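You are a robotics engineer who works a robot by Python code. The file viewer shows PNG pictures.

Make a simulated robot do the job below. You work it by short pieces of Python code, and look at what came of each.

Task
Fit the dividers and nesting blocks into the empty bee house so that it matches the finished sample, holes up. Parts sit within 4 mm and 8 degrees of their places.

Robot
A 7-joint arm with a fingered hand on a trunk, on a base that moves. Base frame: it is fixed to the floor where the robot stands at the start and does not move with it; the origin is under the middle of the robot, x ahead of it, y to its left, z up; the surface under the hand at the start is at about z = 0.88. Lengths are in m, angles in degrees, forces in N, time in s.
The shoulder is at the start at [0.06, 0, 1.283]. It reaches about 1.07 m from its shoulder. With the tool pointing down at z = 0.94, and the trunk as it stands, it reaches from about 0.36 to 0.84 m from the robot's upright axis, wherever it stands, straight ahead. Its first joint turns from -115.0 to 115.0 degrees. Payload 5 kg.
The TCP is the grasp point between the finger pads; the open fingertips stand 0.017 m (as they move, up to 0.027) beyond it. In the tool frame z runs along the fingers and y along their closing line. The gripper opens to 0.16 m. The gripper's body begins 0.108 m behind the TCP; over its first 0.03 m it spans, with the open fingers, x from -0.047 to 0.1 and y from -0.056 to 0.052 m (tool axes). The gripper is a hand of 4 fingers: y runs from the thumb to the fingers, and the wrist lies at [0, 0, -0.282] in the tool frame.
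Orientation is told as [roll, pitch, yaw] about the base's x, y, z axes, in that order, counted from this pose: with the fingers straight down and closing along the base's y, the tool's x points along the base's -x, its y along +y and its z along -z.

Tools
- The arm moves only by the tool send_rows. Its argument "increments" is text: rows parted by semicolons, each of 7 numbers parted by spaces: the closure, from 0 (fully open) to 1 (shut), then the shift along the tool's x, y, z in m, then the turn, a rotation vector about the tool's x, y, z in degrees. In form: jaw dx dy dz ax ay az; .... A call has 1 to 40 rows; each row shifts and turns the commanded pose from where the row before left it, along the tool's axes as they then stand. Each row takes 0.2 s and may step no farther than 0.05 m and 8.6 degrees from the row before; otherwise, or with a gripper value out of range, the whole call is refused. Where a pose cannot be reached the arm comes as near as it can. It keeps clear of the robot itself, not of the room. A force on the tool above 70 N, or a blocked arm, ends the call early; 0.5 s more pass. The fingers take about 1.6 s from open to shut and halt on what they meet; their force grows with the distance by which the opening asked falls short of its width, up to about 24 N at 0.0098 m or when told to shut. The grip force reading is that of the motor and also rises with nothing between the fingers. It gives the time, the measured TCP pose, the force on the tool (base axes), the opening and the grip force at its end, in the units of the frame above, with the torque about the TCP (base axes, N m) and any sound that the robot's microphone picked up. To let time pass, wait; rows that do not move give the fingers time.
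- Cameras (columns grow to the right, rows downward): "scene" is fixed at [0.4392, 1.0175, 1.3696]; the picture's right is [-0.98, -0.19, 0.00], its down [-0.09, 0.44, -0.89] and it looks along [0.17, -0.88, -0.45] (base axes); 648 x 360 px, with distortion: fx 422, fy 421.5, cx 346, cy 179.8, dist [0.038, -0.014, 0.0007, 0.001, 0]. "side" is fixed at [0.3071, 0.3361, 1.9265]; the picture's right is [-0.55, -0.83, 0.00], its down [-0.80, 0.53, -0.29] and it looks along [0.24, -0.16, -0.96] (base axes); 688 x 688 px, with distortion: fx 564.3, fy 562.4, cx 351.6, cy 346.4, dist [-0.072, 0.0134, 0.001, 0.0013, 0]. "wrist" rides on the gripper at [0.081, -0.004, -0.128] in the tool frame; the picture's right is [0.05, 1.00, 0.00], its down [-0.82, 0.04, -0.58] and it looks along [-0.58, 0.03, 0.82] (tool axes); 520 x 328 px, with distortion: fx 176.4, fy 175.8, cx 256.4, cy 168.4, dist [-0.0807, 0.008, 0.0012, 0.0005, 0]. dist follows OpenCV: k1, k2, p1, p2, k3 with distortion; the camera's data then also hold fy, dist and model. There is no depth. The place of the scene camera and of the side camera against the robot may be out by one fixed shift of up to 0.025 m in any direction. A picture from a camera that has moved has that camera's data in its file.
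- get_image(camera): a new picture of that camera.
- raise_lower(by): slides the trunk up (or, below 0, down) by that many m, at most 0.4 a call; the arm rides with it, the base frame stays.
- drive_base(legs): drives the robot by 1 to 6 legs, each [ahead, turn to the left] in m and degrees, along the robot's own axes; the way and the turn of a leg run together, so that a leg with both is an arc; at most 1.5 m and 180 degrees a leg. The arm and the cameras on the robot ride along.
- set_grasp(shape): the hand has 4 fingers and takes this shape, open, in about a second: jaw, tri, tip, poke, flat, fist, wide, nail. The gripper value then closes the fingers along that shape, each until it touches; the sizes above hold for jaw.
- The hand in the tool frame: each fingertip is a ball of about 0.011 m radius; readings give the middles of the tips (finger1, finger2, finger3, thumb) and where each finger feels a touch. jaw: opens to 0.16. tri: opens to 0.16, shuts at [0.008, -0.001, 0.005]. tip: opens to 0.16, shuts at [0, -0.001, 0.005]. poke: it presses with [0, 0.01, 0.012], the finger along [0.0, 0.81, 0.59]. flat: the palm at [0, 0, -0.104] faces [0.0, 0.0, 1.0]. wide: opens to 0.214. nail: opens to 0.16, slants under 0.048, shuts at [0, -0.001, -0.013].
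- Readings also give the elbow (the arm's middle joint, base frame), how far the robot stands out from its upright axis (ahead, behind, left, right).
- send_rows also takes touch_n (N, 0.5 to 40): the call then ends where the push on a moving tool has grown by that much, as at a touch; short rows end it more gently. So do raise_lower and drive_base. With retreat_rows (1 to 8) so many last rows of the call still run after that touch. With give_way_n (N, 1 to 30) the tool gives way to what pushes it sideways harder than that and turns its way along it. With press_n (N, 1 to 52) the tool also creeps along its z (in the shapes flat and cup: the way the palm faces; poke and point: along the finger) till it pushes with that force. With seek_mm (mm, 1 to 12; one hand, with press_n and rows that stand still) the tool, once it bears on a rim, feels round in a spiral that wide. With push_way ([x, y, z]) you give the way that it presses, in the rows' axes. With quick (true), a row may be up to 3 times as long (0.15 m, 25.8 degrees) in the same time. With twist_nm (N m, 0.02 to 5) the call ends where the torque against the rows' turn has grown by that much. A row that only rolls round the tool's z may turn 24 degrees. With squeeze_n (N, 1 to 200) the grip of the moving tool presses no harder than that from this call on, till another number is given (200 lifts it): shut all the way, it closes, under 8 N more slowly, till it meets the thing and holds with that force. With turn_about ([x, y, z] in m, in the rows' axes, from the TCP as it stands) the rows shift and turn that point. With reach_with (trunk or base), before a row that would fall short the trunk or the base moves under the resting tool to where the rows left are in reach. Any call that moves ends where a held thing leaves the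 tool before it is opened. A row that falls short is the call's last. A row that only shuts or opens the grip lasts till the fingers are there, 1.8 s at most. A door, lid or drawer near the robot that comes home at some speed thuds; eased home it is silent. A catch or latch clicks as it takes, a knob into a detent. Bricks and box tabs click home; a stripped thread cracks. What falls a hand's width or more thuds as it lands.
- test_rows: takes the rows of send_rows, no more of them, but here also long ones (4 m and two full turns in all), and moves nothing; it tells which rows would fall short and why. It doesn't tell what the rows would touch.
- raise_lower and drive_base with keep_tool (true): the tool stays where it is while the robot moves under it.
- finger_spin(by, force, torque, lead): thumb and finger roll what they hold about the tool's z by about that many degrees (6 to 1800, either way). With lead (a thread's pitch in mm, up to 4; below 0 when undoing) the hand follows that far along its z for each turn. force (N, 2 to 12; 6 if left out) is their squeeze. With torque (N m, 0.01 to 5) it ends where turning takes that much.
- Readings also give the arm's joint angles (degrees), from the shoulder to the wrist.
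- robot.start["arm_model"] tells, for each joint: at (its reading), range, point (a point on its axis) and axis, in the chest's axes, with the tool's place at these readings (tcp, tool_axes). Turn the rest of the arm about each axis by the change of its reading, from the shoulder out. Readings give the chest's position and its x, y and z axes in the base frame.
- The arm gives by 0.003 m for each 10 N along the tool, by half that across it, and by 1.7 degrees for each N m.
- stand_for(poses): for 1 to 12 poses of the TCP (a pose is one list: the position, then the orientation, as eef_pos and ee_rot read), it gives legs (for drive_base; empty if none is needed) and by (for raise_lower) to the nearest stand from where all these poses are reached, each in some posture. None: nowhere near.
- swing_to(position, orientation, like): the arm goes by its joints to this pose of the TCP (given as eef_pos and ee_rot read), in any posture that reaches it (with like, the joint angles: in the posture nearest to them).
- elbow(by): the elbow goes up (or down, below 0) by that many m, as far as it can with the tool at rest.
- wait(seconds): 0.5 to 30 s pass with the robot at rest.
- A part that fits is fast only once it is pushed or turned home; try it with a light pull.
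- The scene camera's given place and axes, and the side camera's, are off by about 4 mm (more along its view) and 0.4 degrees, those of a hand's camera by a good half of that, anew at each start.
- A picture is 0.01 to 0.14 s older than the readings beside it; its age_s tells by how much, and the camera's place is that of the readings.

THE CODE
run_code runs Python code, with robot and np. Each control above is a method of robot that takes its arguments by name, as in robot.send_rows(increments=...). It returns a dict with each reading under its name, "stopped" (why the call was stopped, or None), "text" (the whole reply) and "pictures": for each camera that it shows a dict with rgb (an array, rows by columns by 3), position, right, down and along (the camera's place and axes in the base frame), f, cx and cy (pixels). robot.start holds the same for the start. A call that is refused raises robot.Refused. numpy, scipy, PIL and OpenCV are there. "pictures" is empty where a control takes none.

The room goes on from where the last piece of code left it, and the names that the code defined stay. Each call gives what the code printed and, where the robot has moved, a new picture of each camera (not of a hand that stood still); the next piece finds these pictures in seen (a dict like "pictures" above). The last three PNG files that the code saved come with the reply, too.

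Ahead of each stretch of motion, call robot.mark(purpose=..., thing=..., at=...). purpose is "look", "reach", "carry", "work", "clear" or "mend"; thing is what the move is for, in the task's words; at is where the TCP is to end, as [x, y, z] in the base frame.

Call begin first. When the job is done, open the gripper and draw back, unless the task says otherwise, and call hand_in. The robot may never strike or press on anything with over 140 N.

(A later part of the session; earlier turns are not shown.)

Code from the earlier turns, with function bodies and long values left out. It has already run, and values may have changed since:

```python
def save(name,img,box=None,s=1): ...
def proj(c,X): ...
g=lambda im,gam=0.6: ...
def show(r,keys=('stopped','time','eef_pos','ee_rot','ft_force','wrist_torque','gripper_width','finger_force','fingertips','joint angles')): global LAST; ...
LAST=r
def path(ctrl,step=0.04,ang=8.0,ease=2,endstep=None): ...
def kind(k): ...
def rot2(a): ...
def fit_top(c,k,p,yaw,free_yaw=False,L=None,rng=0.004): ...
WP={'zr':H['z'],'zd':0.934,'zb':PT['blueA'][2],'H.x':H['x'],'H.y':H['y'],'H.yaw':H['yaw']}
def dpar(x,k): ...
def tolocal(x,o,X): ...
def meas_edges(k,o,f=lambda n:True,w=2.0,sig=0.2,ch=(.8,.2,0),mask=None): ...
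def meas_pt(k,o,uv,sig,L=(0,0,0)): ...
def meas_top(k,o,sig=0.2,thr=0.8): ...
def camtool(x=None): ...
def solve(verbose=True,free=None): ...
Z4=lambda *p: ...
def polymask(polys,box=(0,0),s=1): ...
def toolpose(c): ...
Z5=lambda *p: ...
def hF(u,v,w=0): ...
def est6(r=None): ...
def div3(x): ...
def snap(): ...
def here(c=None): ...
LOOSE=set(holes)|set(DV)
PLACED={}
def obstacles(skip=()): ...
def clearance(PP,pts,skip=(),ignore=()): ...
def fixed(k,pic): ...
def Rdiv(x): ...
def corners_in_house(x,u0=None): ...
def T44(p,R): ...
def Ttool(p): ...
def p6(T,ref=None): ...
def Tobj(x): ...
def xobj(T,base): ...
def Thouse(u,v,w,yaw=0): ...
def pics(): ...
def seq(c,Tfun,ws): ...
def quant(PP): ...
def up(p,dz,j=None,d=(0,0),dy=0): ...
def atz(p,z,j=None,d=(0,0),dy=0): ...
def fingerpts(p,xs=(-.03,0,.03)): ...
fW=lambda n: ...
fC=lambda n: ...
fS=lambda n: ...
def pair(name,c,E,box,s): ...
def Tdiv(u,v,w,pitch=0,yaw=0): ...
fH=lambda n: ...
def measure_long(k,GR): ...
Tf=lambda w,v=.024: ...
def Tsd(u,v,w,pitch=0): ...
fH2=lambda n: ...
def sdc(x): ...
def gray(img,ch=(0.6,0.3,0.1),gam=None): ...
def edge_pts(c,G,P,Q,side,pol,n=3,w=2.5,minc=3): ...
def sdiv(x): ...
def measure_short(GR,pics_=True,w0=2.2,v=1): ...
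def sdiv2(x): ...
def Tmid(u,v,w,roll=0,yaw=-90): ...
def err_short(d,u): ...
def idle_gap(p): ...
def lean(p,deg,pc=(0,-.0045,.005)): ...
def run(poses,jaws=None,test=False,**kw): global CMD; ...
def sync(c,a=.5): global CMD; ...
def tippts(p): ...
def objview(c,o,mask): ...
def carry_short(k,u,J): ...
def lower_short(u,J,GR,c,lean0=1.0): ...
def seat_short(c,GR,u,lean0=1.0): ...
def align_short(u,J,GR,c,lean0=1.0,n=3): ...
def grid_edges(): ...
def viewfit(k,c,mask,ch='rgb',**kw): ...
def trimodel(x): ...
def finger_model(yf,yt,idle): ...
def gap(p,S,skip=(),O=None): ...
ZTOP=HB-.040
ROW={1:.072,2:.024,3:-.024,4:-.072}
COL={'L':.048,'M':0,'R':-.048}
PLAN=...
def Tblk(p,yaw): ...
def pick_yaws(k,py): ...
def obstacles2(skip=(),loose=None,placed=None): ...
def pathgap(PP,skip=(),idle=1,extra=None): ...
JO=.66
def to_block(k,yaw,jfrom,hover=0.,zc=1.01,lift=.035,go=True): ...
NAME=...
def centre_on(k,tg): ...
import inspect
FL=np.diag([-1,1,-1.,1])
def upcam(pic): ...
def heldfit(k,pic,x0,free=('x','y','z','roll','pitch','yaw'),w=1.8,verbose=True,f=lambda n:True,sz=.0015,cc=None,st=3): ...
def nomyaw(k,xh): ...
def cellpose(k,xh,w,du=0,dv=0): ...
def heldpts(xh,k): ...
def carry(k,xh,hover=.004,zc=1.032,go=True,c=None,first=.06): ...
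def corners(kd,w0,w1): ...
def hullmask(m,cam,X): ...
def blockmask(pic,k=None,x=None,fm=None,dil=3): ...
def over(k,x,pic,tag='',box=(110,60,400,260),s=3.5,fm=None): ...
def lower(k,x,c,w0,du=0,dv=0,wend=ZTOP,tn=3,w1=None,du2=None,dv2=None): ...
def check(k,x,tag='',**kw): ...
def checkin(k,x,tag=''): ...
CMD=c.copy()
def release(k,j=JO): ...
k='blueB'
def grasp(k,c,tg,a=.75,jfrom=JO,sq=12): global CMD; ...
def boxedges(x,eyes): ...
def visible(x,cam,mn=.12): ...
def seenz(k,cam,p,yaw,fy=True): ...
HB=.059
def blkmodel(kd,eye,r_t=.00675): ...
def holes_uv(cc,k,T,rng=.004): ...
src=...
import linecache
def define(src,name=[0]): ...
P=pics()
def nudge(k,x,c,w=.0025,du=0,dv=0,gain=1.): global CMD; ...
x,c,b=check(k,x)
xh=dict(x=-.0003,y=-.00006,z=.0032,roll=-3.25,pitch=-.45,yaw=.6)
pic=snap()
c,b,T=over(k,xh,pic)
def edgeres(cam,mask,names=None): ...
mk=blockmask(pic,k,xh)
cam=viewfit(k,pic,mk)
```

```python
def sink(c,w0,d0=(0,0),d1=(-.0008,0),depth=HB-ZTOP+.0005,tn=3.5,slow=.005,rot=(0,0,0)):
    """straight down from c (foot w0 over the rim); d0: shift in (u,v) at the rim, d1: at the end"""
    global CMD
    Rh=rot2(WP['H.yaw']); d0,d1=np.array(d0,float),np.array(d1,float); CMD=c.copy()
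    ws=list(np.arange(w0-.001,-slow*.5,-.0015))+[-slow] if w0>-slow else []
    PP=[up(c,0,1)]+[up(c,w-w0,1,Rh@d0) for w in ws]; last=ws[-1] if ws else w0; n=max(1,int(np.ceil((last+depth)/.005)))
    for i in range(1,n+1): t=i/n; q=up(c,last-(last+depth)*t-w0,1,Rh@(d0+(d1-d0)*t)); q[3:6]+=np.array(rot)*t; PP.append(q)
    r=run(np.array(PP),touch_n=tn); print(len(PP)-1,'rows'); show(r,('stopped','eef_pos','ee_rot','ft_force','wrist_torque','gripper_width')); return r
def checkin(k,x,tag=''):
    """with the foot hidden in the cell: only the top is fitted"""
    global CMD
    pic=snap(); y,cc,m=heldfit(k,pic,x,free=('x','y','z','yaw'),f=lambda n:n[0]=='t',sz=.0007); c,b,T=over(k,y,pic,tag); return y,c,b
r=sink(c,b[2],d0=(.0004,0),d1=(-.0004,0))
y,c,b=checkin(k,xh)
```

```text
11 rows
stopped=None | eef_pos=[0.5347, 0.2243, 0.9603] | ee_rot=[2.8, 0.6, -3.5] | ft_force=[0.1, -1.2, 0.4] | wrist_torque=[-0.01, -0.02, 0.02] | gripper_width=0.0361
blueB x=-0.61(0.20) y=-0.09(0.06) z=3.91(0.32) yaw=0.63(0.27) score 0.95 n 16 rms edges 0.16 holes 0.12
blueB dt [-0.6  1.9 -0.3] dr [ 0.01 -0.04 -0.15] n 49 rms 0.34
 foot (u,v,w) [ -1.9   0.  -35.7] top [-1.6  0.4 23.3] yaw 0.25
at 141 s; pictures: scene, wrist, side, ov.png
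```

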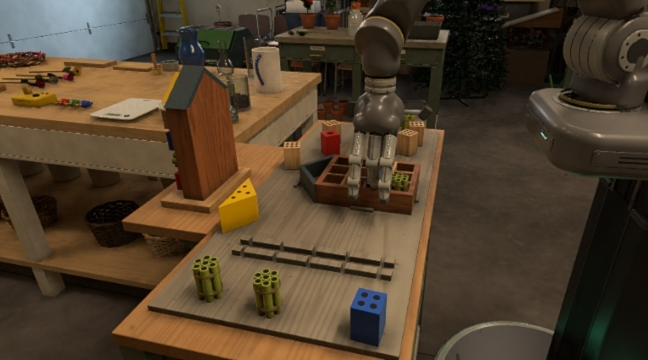

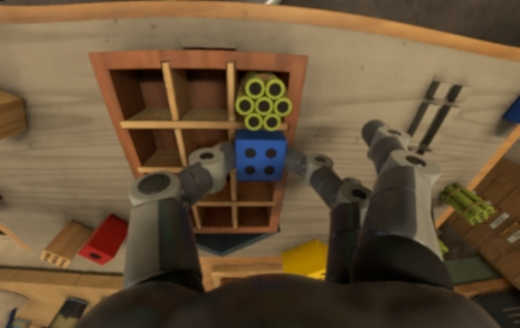

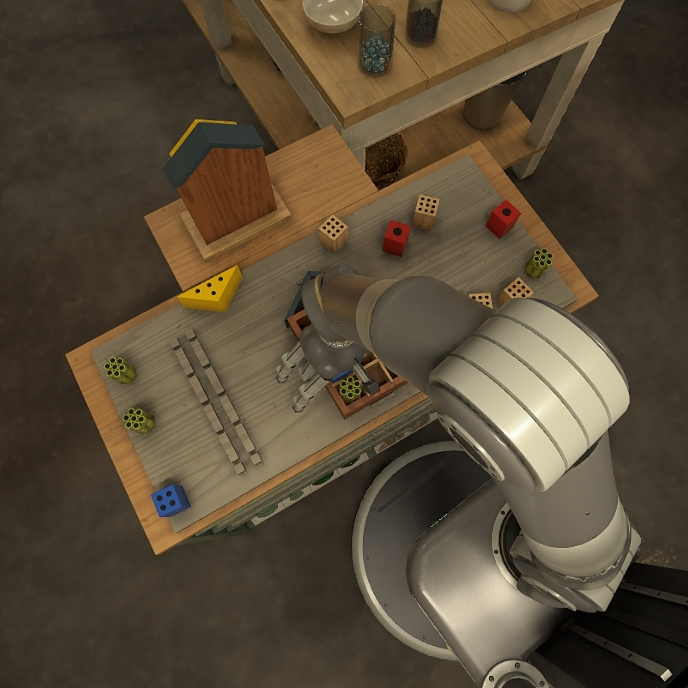

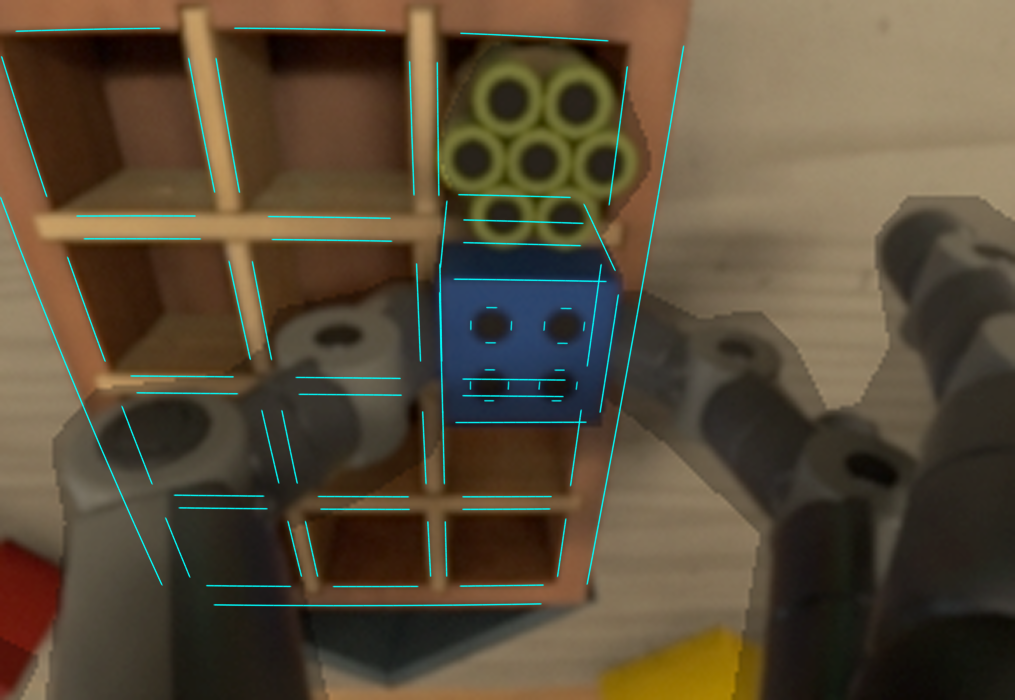

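```python
CMD=c.copy()
def fetch(k,yaw,zc=1.0,lift=.028,prev=None,jrel=JO,**kw):
    py=[p for p in PLAN if p[0]==k][0][3]; yaw=min(pick_yaws(k,py),key=lambda y:abs(y-yaw))
    tg=to_block(k,yaw,jrel,hover=.025,zc=zc,lift=lift,go=False)
    if prev: release(prev,jrel)
    tg=to_block(k,yaw,jrel,hover=.025,zc=zc,lift=lift)
    if LAST['stopped']: return None,tg
    c,s=centre_on(k,tg); print('off (mm)',((c-CMD)[:3]*1000).round(1))
    if s<.7 or np.abs((c-CMD)[:3]).max()>.007: print('look first'); return None,tg
    return grasp(k,c,tg,**kw),tg
k='gr1'; x,tg=fetch(k,19,prev='blueB')
```

```text
gr1 rows 14 gap (np.float64(30.4), 'gr3', 0.0) to the block itself (np.float64(30.4), 'gr3', 0.0)
stopped=None | eef_pos=[0.5345, 0.2244, 0.9599] | gripper_width=0.0544 | ft_force=[1.0, 0.2, 0.0]
gr1 rows 14 gap (np.float64(16.5), 'blueB', 0.0) to the block itself (np.float64(16.5), 'blueB', 0.0)
stopped=None | eef_pos=[0.7562, 0.5622, 0.9804] | ee_rot=[3.1, 0.1, 19.4] | gripper_width=0.0545 | joint angles=[-32.5, 64.0, -7.6, 46.2, -13.1, 82.6, -105.0]
top seen off by [ 1.5 -1.8] -0.1 0.94
off (mm) [-1.   1.6  0.5]
stopped=None | eef_pos=[0.7531, 0.5585, 0.954] | ee_rot=[3.1, 0.0, 19.4] | ft_force=[-0.5, -1.0, -0.5] | gripper_width=0.0354 | finger_force=11.8 | touch=[None, [-0.0001, 0.0198, 0.0052], None, [-0.0017, -0.0204, 0.0044]]
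gr1 x=2.70(0.32) y=-0.29(0.06) z=1.16(0.50) roll=1.09(0.22) pitch=3.25(0.30) yaw=90.31(0.32) score 0.94 n 8 rms edges 0.37 holes 0.08
   {'b3_0': [0.2], 'b3_1': [0.24], 'b3_2': [-0.16], 'b3_3': [0.13], 'b2_0': [-0.75], 'b2_1': [-0.06], 'b2_2': [0.48], 'b2_3': [-0.37]}
at 148 s; pictures: scene, wrist, side, w.png
```

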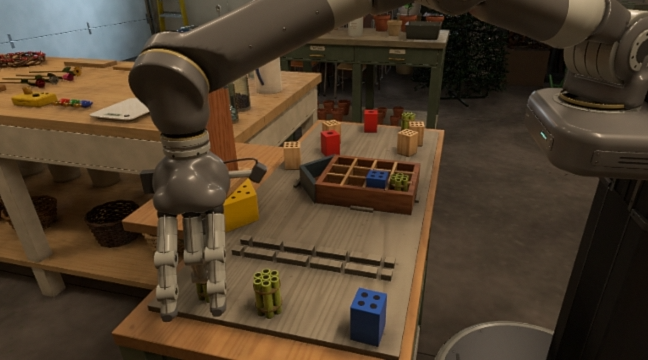

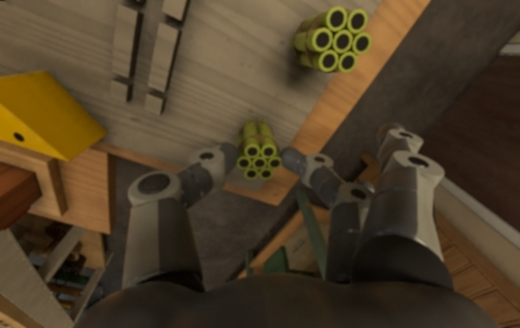

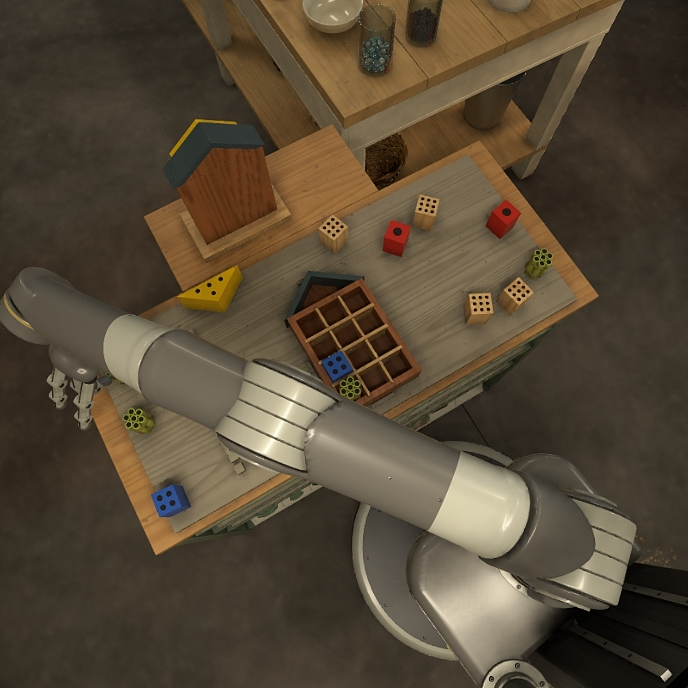

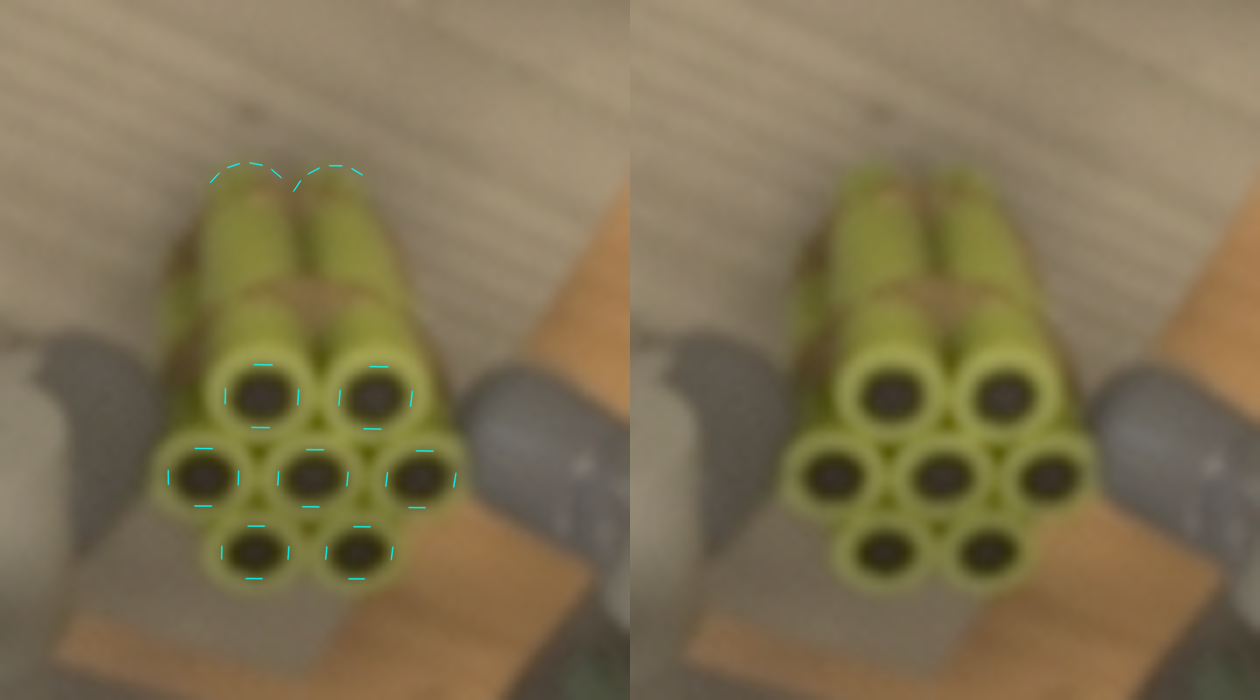

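```python
xh=dict(x,roll=0.3,x=.0022,z=.002)
PP=carry(k,xh,hover=.004,zc=1.02,first=.05)
x,c,b=check(k,xh,verbose=2); print(c,CMD); pic=snap(); cc=upcam(pic); pair('w.png',cc,blkmodel('gr',cc['position'])(x),(215,95,305,195),7)
```

```text
gr1 rows 17 fingers (np.float64(41.9), 'gr2', 0.0) with block (np.float64(29.5), 'roof', 10.0) target [ 0.6275  0.2204  1.      3.2538 -0.2825 -3.6581]
stopped=None | eef_pos=[0.6266, 0.2186, 1.0012] | ee_rot=[3.3, 0.0, -3.3] | gripper_width=0.0352 | finger_force=11.8 | joint angles=[-15.7, 27.6, -14.6, 111.5, 2.3, 49.0, -105.5]
gr1 x=3.29(0.31) y=-0.26(0.06) z=0.67(0.47) roll=0.77(0.20) pitch=4.07(0.21) yaw=90.11(0.30) score 0.95 n 8 rms edges 0.15 holes 0.08
   {'b3_0': [0.26], 'b3_1': [-0.15], 'b3_2': [-0.06], 'b3_3': [0.23], 'b2_0': [0.01], 'b2_1': [-0.15], 'b2_2': [0.14], 'b2_3': [-0.02]}
gr1 dt [-1.6  1.4 -0.2] dr [-0.   -0.   -0.18] n 44 rms 0.33
 foot (u,v,w) [-1.4 -0.9  3.5] top [-0.6 -0.3 62.5] yaw -0.01
[ 0.6258  0.2201  1.0008  3.4395  0.036  -3.4725] [ 0.6275  0.2204  1.      3.2538 -0.2825 -3.6581]
at 152 s; pictures: scene, wrist, side, ov.png, w.png
```

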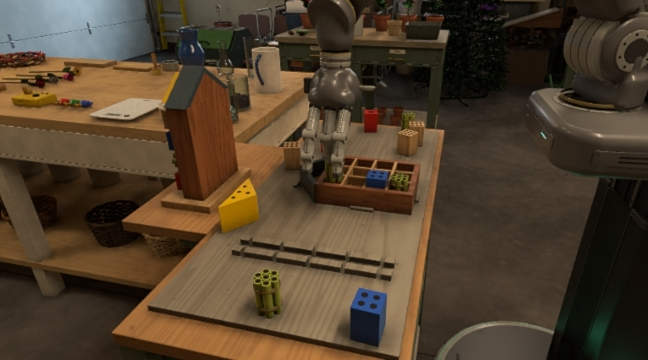

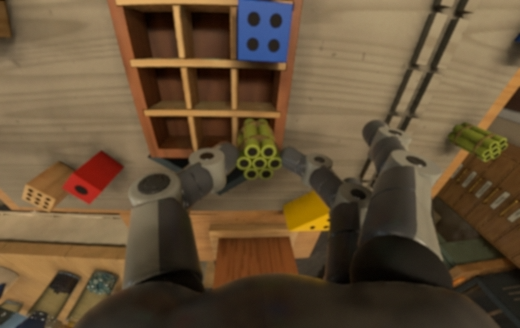

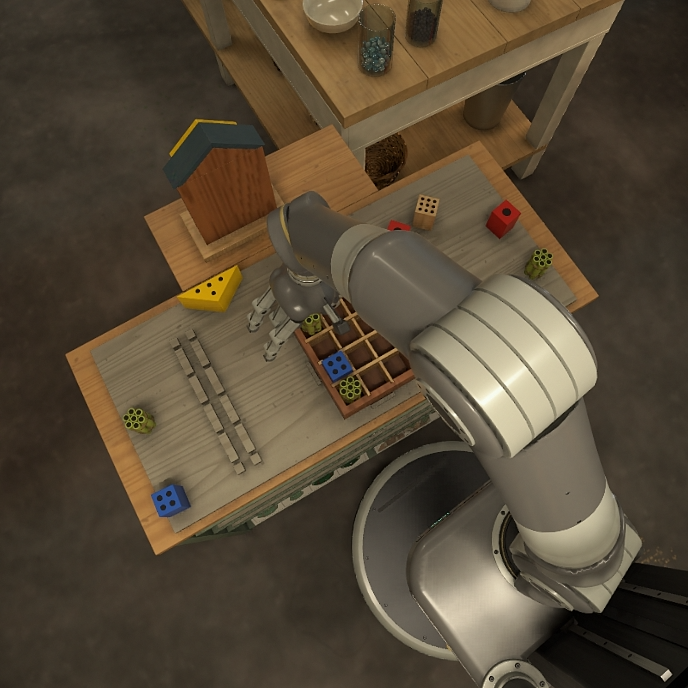

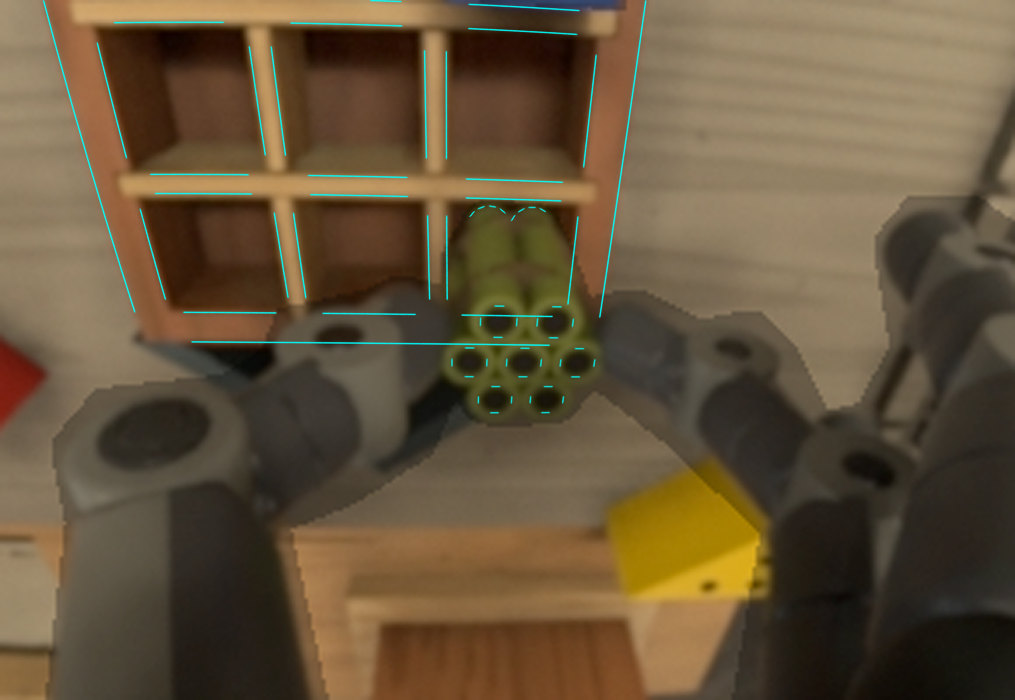

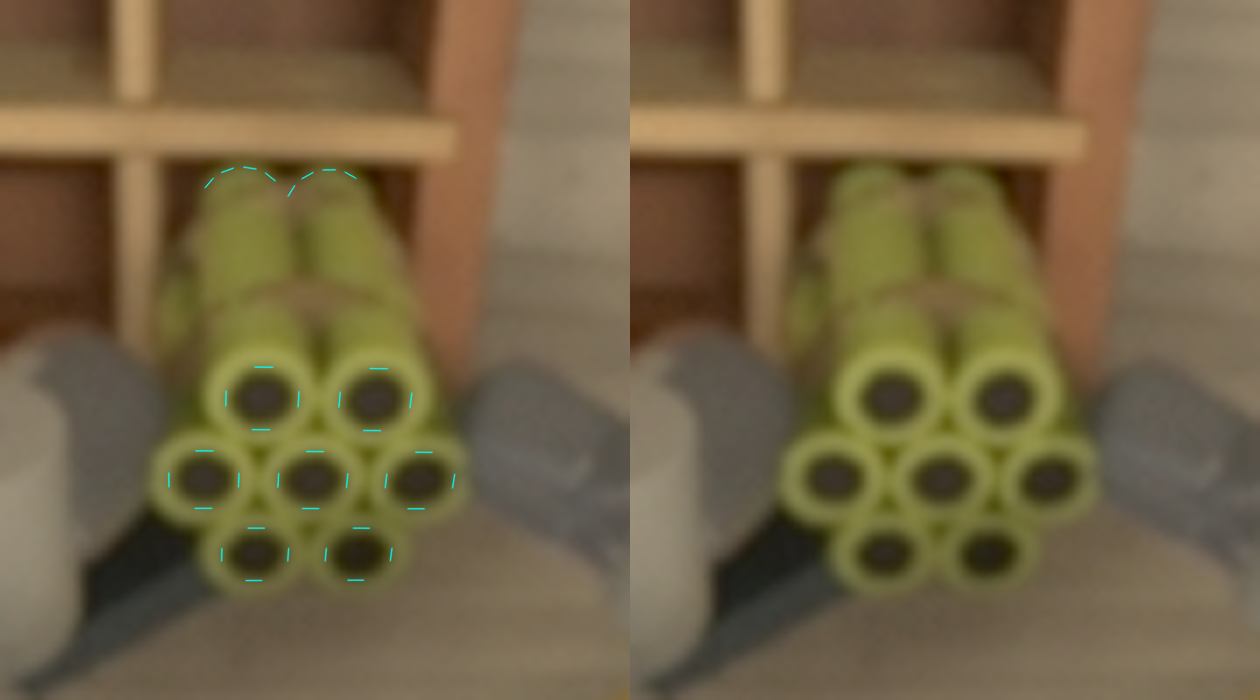

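```python
r=sink(c,b[2],d0=(.0013,.0008),d1=(.001,.0005),depth=HB-ZTOP+.001)
y,c,b=checkin(k,x)
```

```text
12 rows
stopped=stopped in row 12: the force on the tool changed by as much as was asked; the commanded pose now lies on the row's line, as far along as the tool got | eef_pos=[0.6278, 0.2175, 0.9617] | ee_rot=[3.4, -0.5, -3.4] | ft_force=[-0.9, -0.1, 1.6] | wrist_torque=[0.0, 0.01, -0.02] | gripper_width=0.0352
gr1 x=3.82(0.37) y=-0.20(0.07) z=0.06(0.58) yaw=90.07(0.31) score 0.95 n 0 rms edges nan holes 0.10
gr1 dt [-1.1  0.9  0.8] dr [-0.01 -0.03 -0.1 ] n 31 rms 0.34
 foot (u,v,w) [  1.2  -1.4 -37.5] top [ 1.5 -0.8 21.5] yaw -0.01
at 155 s; pictures: scene, wrist, side, ov.png
```

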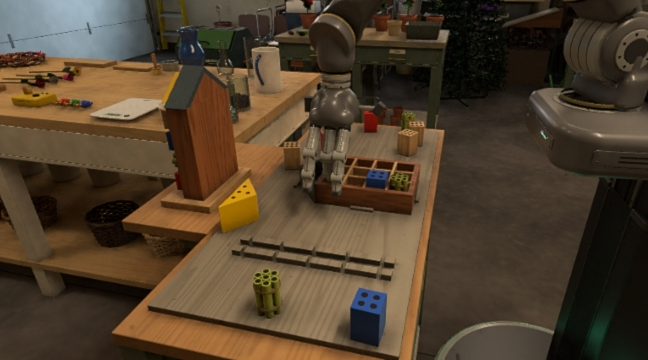

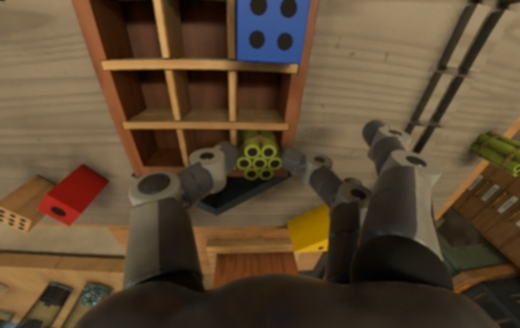

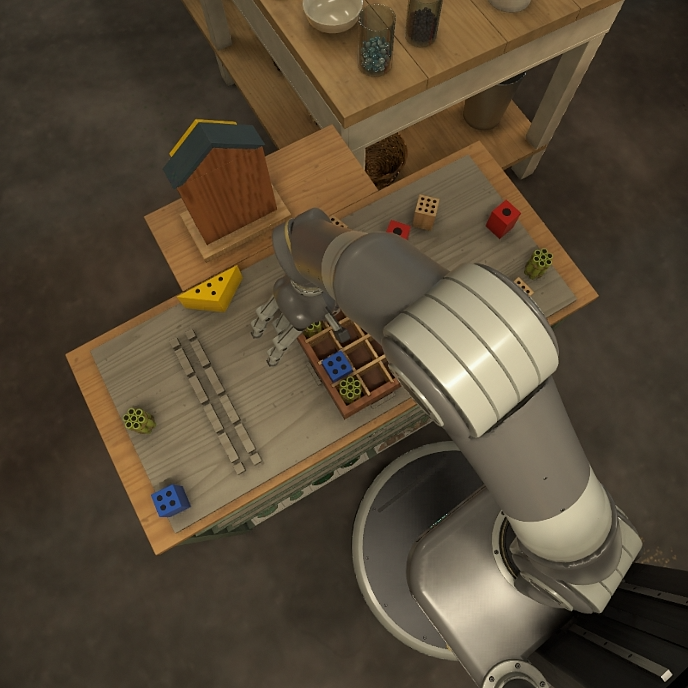

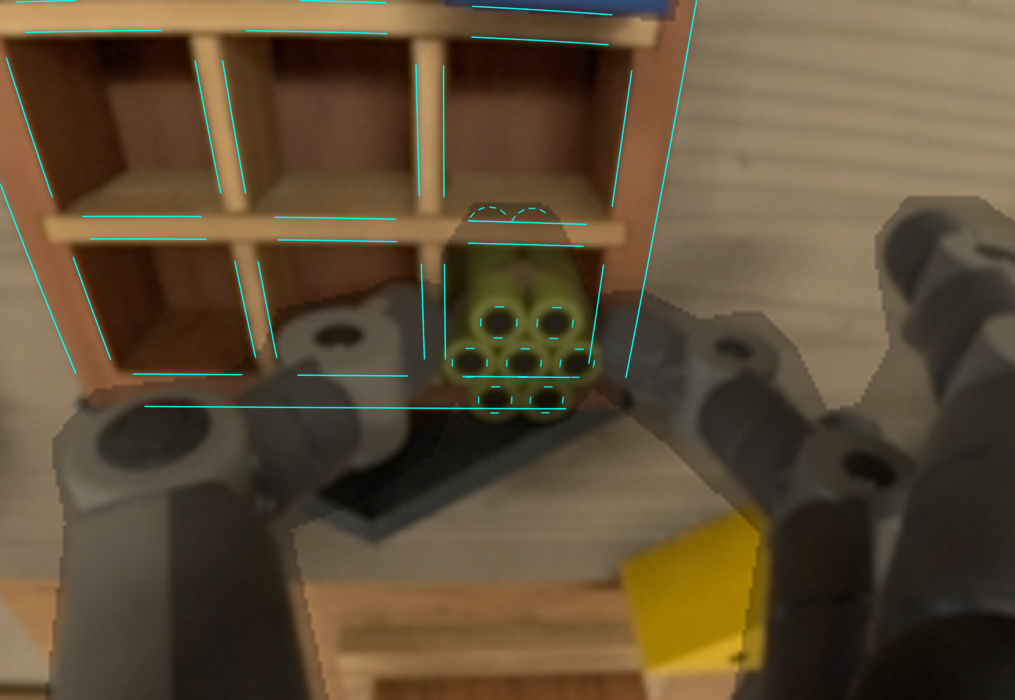

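```python
CMD=c.copy(); PLACED['gr1']=hF(ROW[1],COL['L'],ZTOP)
k='tan1'; yaw=min(pick_yaws(k,0),key=lambda y:abs(y-15)); tg=to_block(k,yaw,JO,hover=0,zc=1.0,lift=.028,go=False)
x,tg=fetch(k,15,prev='gr1')
```

```text
tan1 rows 9 gap (np.float64(20.6), 'gr1', 0.0) to the block itself (np.float64(20.6), 'gr1', 0.0)
tan1 rows 9 gap (np.float64(18.8), 'gr1', 0.0) to the block itself (np.float64(18.8), 'gr1', 0.0)
stopped=None | eef_pos=[0.6292, 0.217, 0.9622] | gripper_width=0.0539 | ft_force=[-0.5, 0.1, 0.2]
tan1 rows 9 gap (np.float64(18.8), 'gr1', 0.0) to the block itself (np.float64(18.8), 'gr1', 0.0)
stopped=None | eef_pos=[0.7747, 0.0791, 0.9787] | ee_rot=[2.9, 0.5, 15.1] | gripper_width=0.0539 | joint angles=[2.6, 48.4, -11.5, 77.3, -5.1, 67.1, -138.8]
top seen off by [ 0.8 -1.4] -0.3 0.88
off (mm) [ 4.  -0.4 -0.5]
stopped=None | eef_pos=[0.7679, 0.0781, 0.9536] | ee_rot=[2.8, 0.4, 15.1] | ft_force=[0.5, 0.2, -0.6] | gripper_width=0.0355 | finger_force=11.5 | touch=[None, [0.0003, 0.0197, 0.006], None, [0.0007, -0.0203, 0.0041]]
tan1 x=2.10(0.17) y=-0.77(0.05) z=1.04(0.28) roll=-2.75(0.20) pitch=-0.30(0.14) yaw=-0.10(0.20) score 0.91 n 29 rms edges 0.29 holes 0.12
   {'t0': [0.5, -0.4, 0.11, -0.19], 't1': [0.05, -0.1, -0.35, 0.2], 't2': [0.15, 0.1, 0.15, 0.0], 'bot': [0.16, -0.09, -0.04, -0.59, 0.01], 'v1': [-0.1, 0.0, -0.05, 0.15], 'v-1': [0.16, 0.06, 0.26, -0.04], 't3': [0.21, -0.65, -0.2, 0.85]}
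at 161 s; pictures: scene, wrist, side, w.png
```

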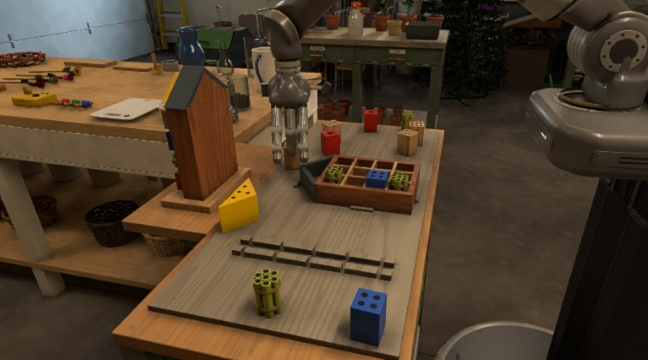

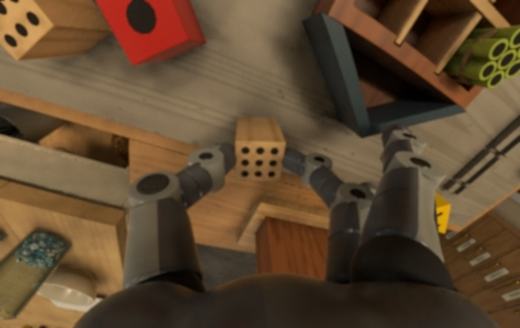

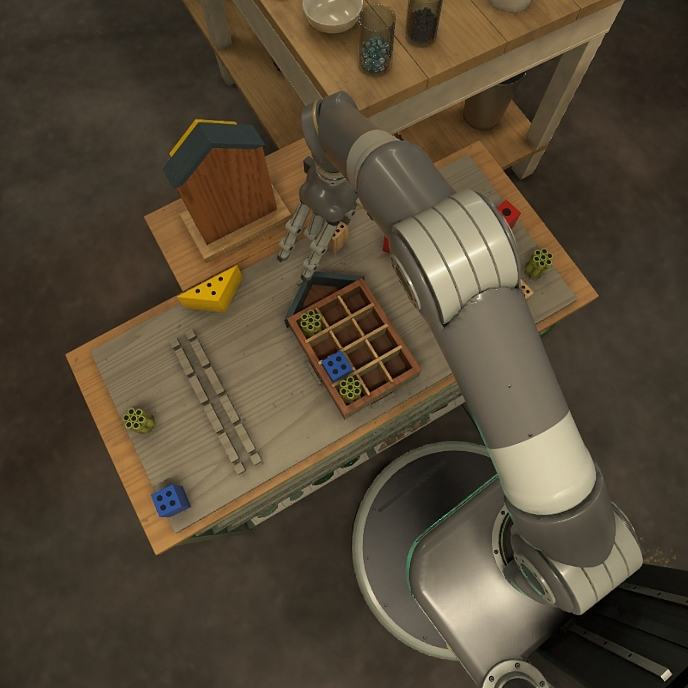

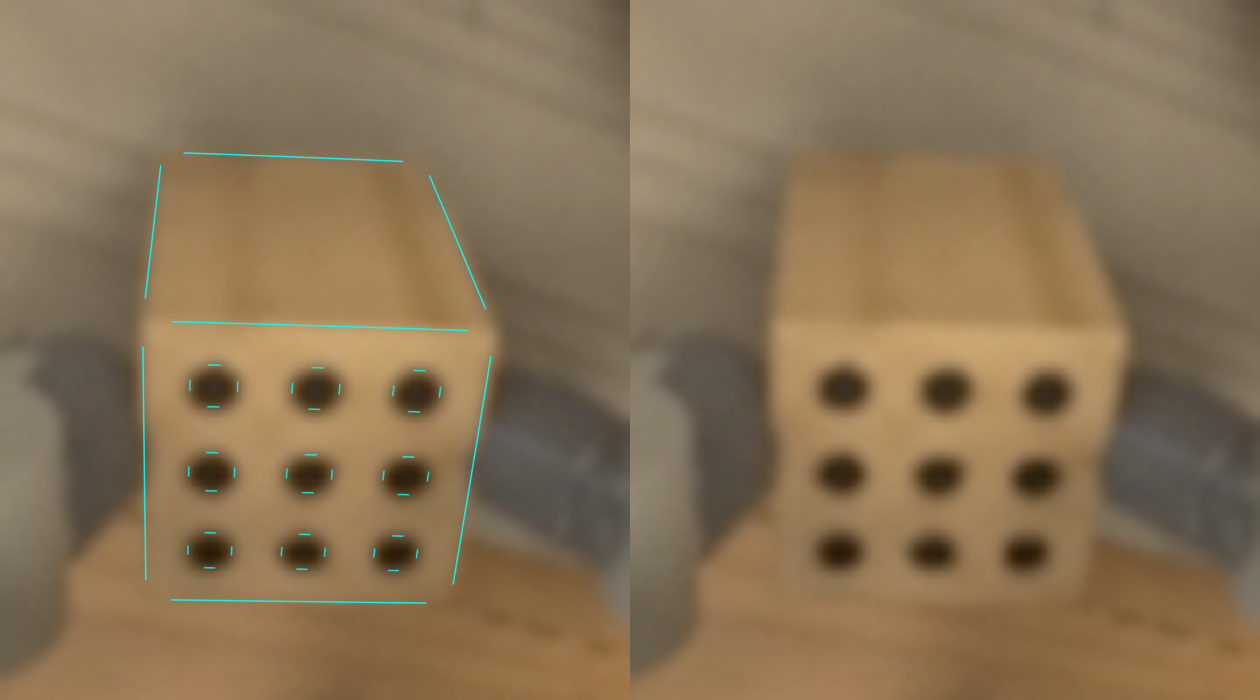

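```python
def carry(k,xh,hover=.004,zc=1.04,go=True,c=None,first=.06,last=.036,du=0,dv=0):
    c=CMD.copy() if c is None else c; tg=cellpose(k,xh,HB+hover,du,dv); d=tg[:2]-c[:2]; L=np.linalg.norm(d); d/=L; dy=tg[5]-c[5]
    a=atz(c,zc+.004,1,d*min(.025,L*.15),dy*.08); b=atz(tg,zc+.006,1,-d*min(.03,L*.2),-dy*.06)
    PP=path([up(c,0,1),up(c,first,1),a,b,up(tg,last,1),up(tg,last*.45,1),up(tg,0,1)],step=.035,ang=7.5); PP=np.r_[PP,PP[-1:],PP[-1:]]
    LOOSE.discard(k); Q=PP.copy(); Q[:,6]=.75; hp=heldpts(xh,k); n=int(np.max(np.where(np.linalg.norm(Q[:,:2]-tg[:2],axis=1)>.0008)[0]))+2
    print(k,'rows',len(PP)-1,'fingers',pathgap(Q[1:],idle=0),'with block',pathgap(Q[2:n],idle=0,extra=hp),'foot height when upright %.3f'%(Q[n-1,2]-tg[2]+hover),'target',tg.round(4))
    if go:
        robot.mark(purpose='carry',thing=NAME[kind(k)],at=list(cellpose(k,xh,ZTOP)[:3])); r=run(PP); show(r,('stopped','eef_pos','ee_rot','gripper_width','finger_force','joint angles'))
    return PP
xh=x; PP=carry(k,xh,go=False); print(PP[:,[0,1,2,5]].round(3))
```

```text
tan1 rows 14 fingers (np.float64(14.4), 'roof', 0.0) with block (np.float64(6.0), 'blueB', 9.0) foot height when upright 0.015 target [ 0.5797  0.2236  1.001   2.7489  0.2967 -3.2388]
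[[ 0.77   0.08   0.953 15.2  ]
 [ 0.77   0.08   0.965 15.193]
 [ 0.769  0.081  0.987 15.124]
 [ 0.764  0.085  1.02  14.734]
 [ 0.742  0.101  1.038 12.771]
 [ 0.716  0.121  1.043  9.956]
 [ 0.688  0.141  1.045  7.051]
 [ 0.661  0.162  1.045  4.125]
 [ 0.634  0.182  1.045  1.263]
 [ 0.607  0.203  1.044 -1.439]
 [ 0.582  0.222  1.034 -3.143]
 [ 0.58   0.224  1.012 -3.239]
 [ 0.58   0.224  1.001 -3.239]
 [ 0.58   0.224  1.001 -3.239]
 [ 0.58   0.224  1.001 -3.239]]
at 161 s; pictures: none, as the robot has not moved
```

```python
def carry(k,xh,hover=.004,zc=1.045,go=True,c=None,first=.06,last=.034,du=0,dv=0,ang=7.5):
    c=CMD.copy() if c is None else c; tg=cellpose(k,xh,HB+hover,du,dv); d=tg[:2]-c[:2]; L=np.linalg.norm(d); d/=L; dy=tg[5]-c[5]
    a=atz(c,zc,1,d*min(.025,L*.15),dy*.08); b=atz(tg,zc+.004,1,-d*min(.025,L*.2),-dy*.05)
    PP=path([up(c,0,1),up(c,first,1),a,b,up(tg,last+.01,1),up(tg,last,1)],step=.035,ang=ang)
    PP=np.r_[PP,[up(tg,last*q,1) for q in(.68,.36,.12,0,0)]]
    LOOSE.discard(k); Q=PP.copy(); Q[:,6]=.75; hp=heldpts(xh,k)
    print(k,'rows',len(PP)-1,'fingers',pathgap(Q[1:],idle=0),'with block',pathgap(Q[2:-5],idle=0,extra=hp),'target',tg.round(4))
    if go:
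        robot.mark(purpose='carry',thing=NAME[kind(k)],at=list(cellpose(k,xh,ZTOP)[:3])); r=run(PP); show(r,('stopped','eef_pos','ee_rot','gripper_width','finger_force','joint angles'))
    return PP
def hovercheck(k,xh,zoom=(215,75,305,195)):
    """top refitted, tilt kept from the clear view"""
    pic=snap(); y,cc,m=heldfit(k,pic,xh,free=('x','y','yaw'),f=lambda n:n[0]=='t'); y2,cc,m=heldfit(k,pic,xh,sz=.0003)
    c,b,T=over(k,y,pic); pair('w.png',cc,m(y),zoom,6); return y,c,b
PP=carry(k,xh); x,c,b=hovercheck(k,xh); print(c,CMD)
```

```text
tan1 rows 16 fingers (np.float64(14.7), 'roof', 0.0) with block (np.float64(18.0), 'blueB', 9.0) target [ 0.5797  0.2236  1.001   2.7489  0.2967 -3.2388]
stopped=None | eef_pos=[0.5794, 0.2234, 1.0043] | ee_rot=[2.6, 0.7, -3.2] | gripper_width=0.035 | finger_force=11.9 | joint angles=[-18.2, 22.6, -14.8, 119.4, 0.9, 46.1, -101.6]
tan1 x=2.16(0.06) y=-0.82(0.04) yaw=-0.10(0.19) score 0.92 n 16 rms edges 0.22 holes 0.11
tan1 x=2.13(0.13) y=-0.81(0.04) z=1.08(0.19) roll=-2.47(0.24) pitch=0.55(0.15) yaw=-0.10(0.21) score 0.92 n 29 rms edges 0.27 holes 0.08
tan1 dt [-1.4  1.2 -0.1] dr [-0.    0.01 -0.21] n 42 rms 0.26
 foot (u,v,w) [-2.4  1.3  5.7] top [-2.   1.6 64.7] yaw -0.33
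[ 0.5778  0.2253  1.0027  2.4456  0.6964 -3.5635] [ 0.5797  0.2236  1.001   2.7489  0.2967 -3.2388]
at 164 s; pictures: scene, wrist, side, ov.png, w.png
```

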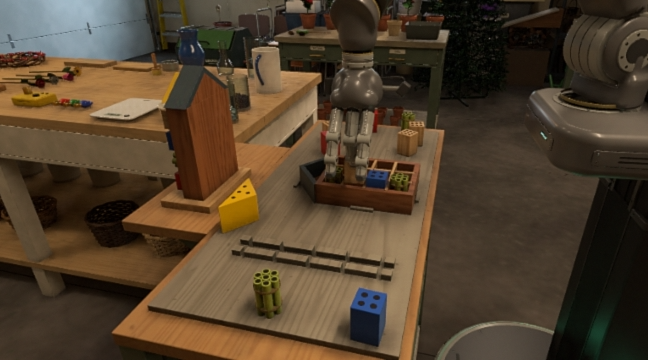

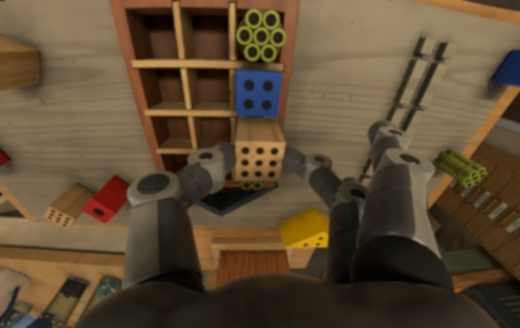

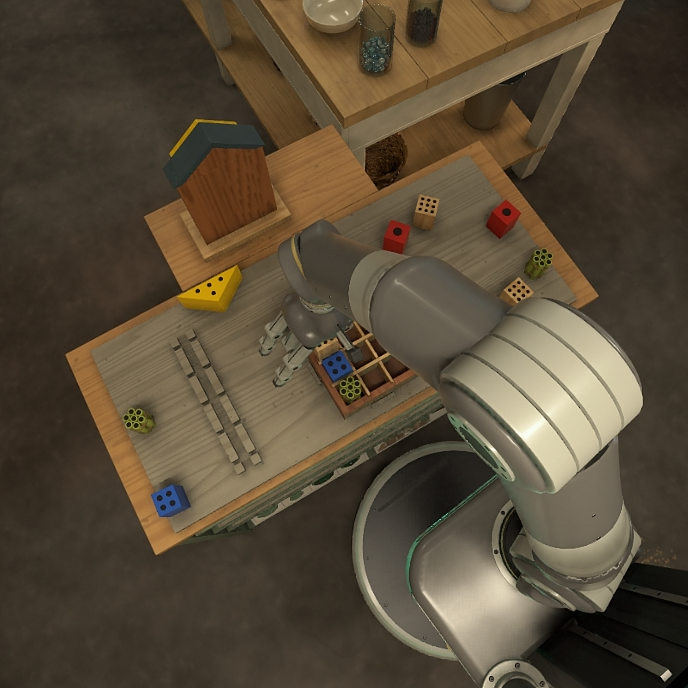

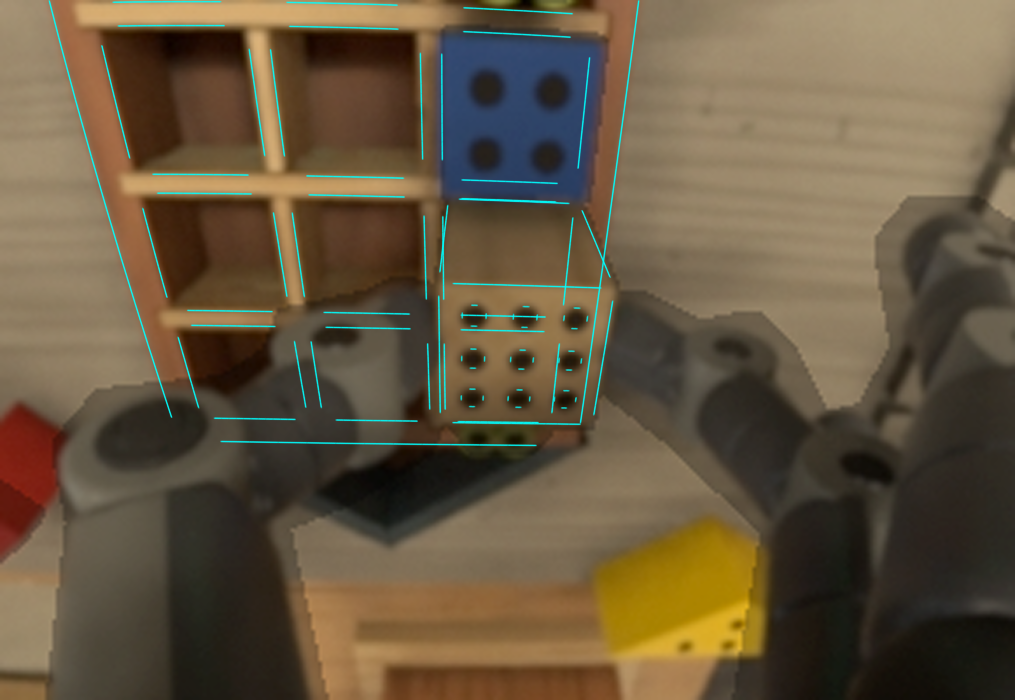

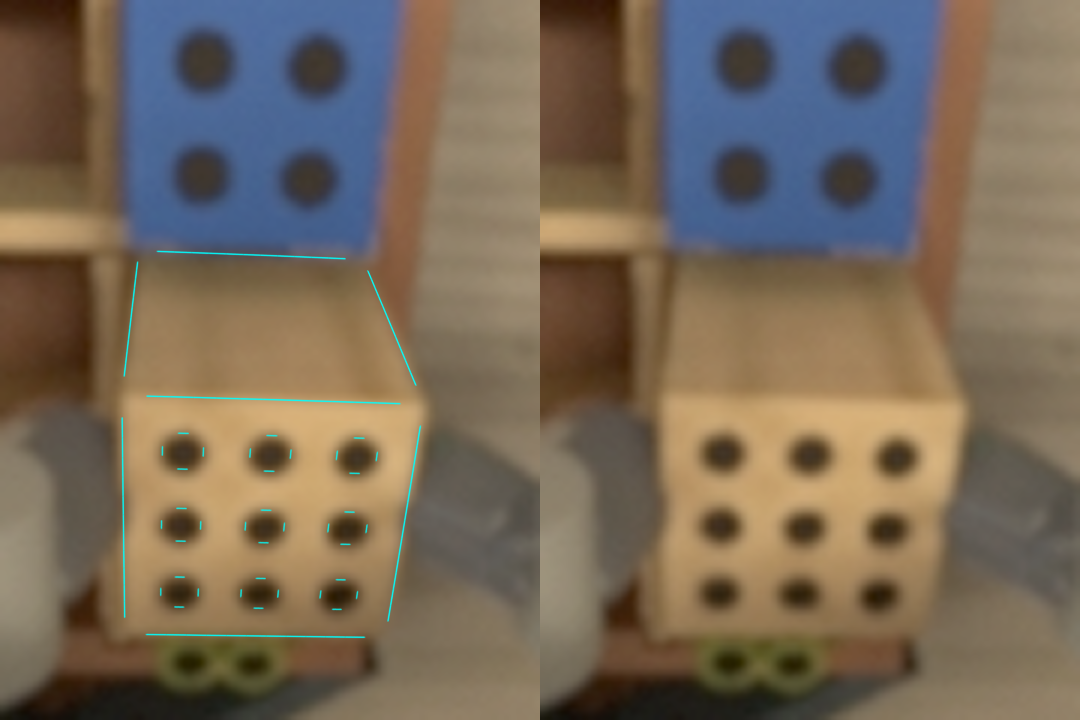

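```python
nudge(k,x,c,w=.0028,dv=-.0002); x,c,b=hovercheck(k,xh); print(c,CMD)
pic=snap(); mk=blockmask(pic,k,x); cam=viewfit(k,pic,mk); print(edgeres(cam,mk))
for q in PLACED:
    qq,yw,s=fit_top(cam,q,PLACED[q],WP['H.yaw']+(90 if kind(q)=='gr' else 0),free_yaw=True); print(q,((tolocal(WP,'H',qq)-tolocal(WP,'H',PLACED[q]))*1000).round(1),round(yw-WP['H.yaw'],1),round(s,2))
```

```text
tan1 x=2.20(0.06) y=-0.82(0.04) yaw=-0.04(0.20) score 0.92 n 16 rms edges 0.23 holes 0.10
tan1 x=2.13(0.13) y=-0.81(0.04) z=1.10(0.20) roll=-2.28(0.32) pitch=0.41(0.16) yaw=-0.09(0.22) score 0.92 n 29 rms edges 0.30 holes 0.08
tan1 dt [ 0.1  1.9 -0.5] dr [-0.01 -0.02 -0.21] n 39 rms 0.33
 foot (u,v,w) [ 2.1 -0.8  2.3] top [ 2.  -0.5 61.3] yaw 0.15
[ 0.5816  0.2229  0.9993  2.5505  0.2475 -3.1447] [ 0.5801  0.2237  0.9998  2.4456  0.6964 -3.2326]
tan1 dt [ 0.   1.9 -0.4] dr [-0.02 -0.02 -0.18] n 39 rms 0.33
{'ldL01': [1.0], 'ldL0-1': [-0.3], 'ldL11': [0.0], 'ldL1-1': [-0.6], 'outL': [-0.2, 0.0, -0.0, -0.2, -0.1], 'inR0': [-0.0, 0.0], 'ldR01': [0.6], 'ldR0-1': [0.1], 'inR1': [-0.1, -0.2], 'ldR11': [0.5], 'ldR1-1': [0.1], 'inR2': [-0.2, -0.2], 'ldR21': [0.3], 'ldR2-1': [0.2], 'inR3': [-0.3], 'outR': [-0.0, -0.0, 0.0, 0.1, 0.1, 0.1, -0.1], 'sd001': [-0.1], 'sd00-1': [-0.5], 'sd011': [-0.0], 'sd01-1': [-0.5], 'sd02-1': [-0.0], 'sd101': [-0.6], 'sd10-1': [-0.0], 'sd111': [-0.5], 'sd11-1': [0.1], 'sd20-1': [0.1]}
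gr3 [0.7 0.5 0. ] 89.9 0.95
blueB [-0.7  0.3  0. ] 0.2 0.96
gr1 [ 8.1 -5.4  0. ] 87.3 0.34
at 165 s; pictures: scene, wrist, side, ov.png, w.png
```

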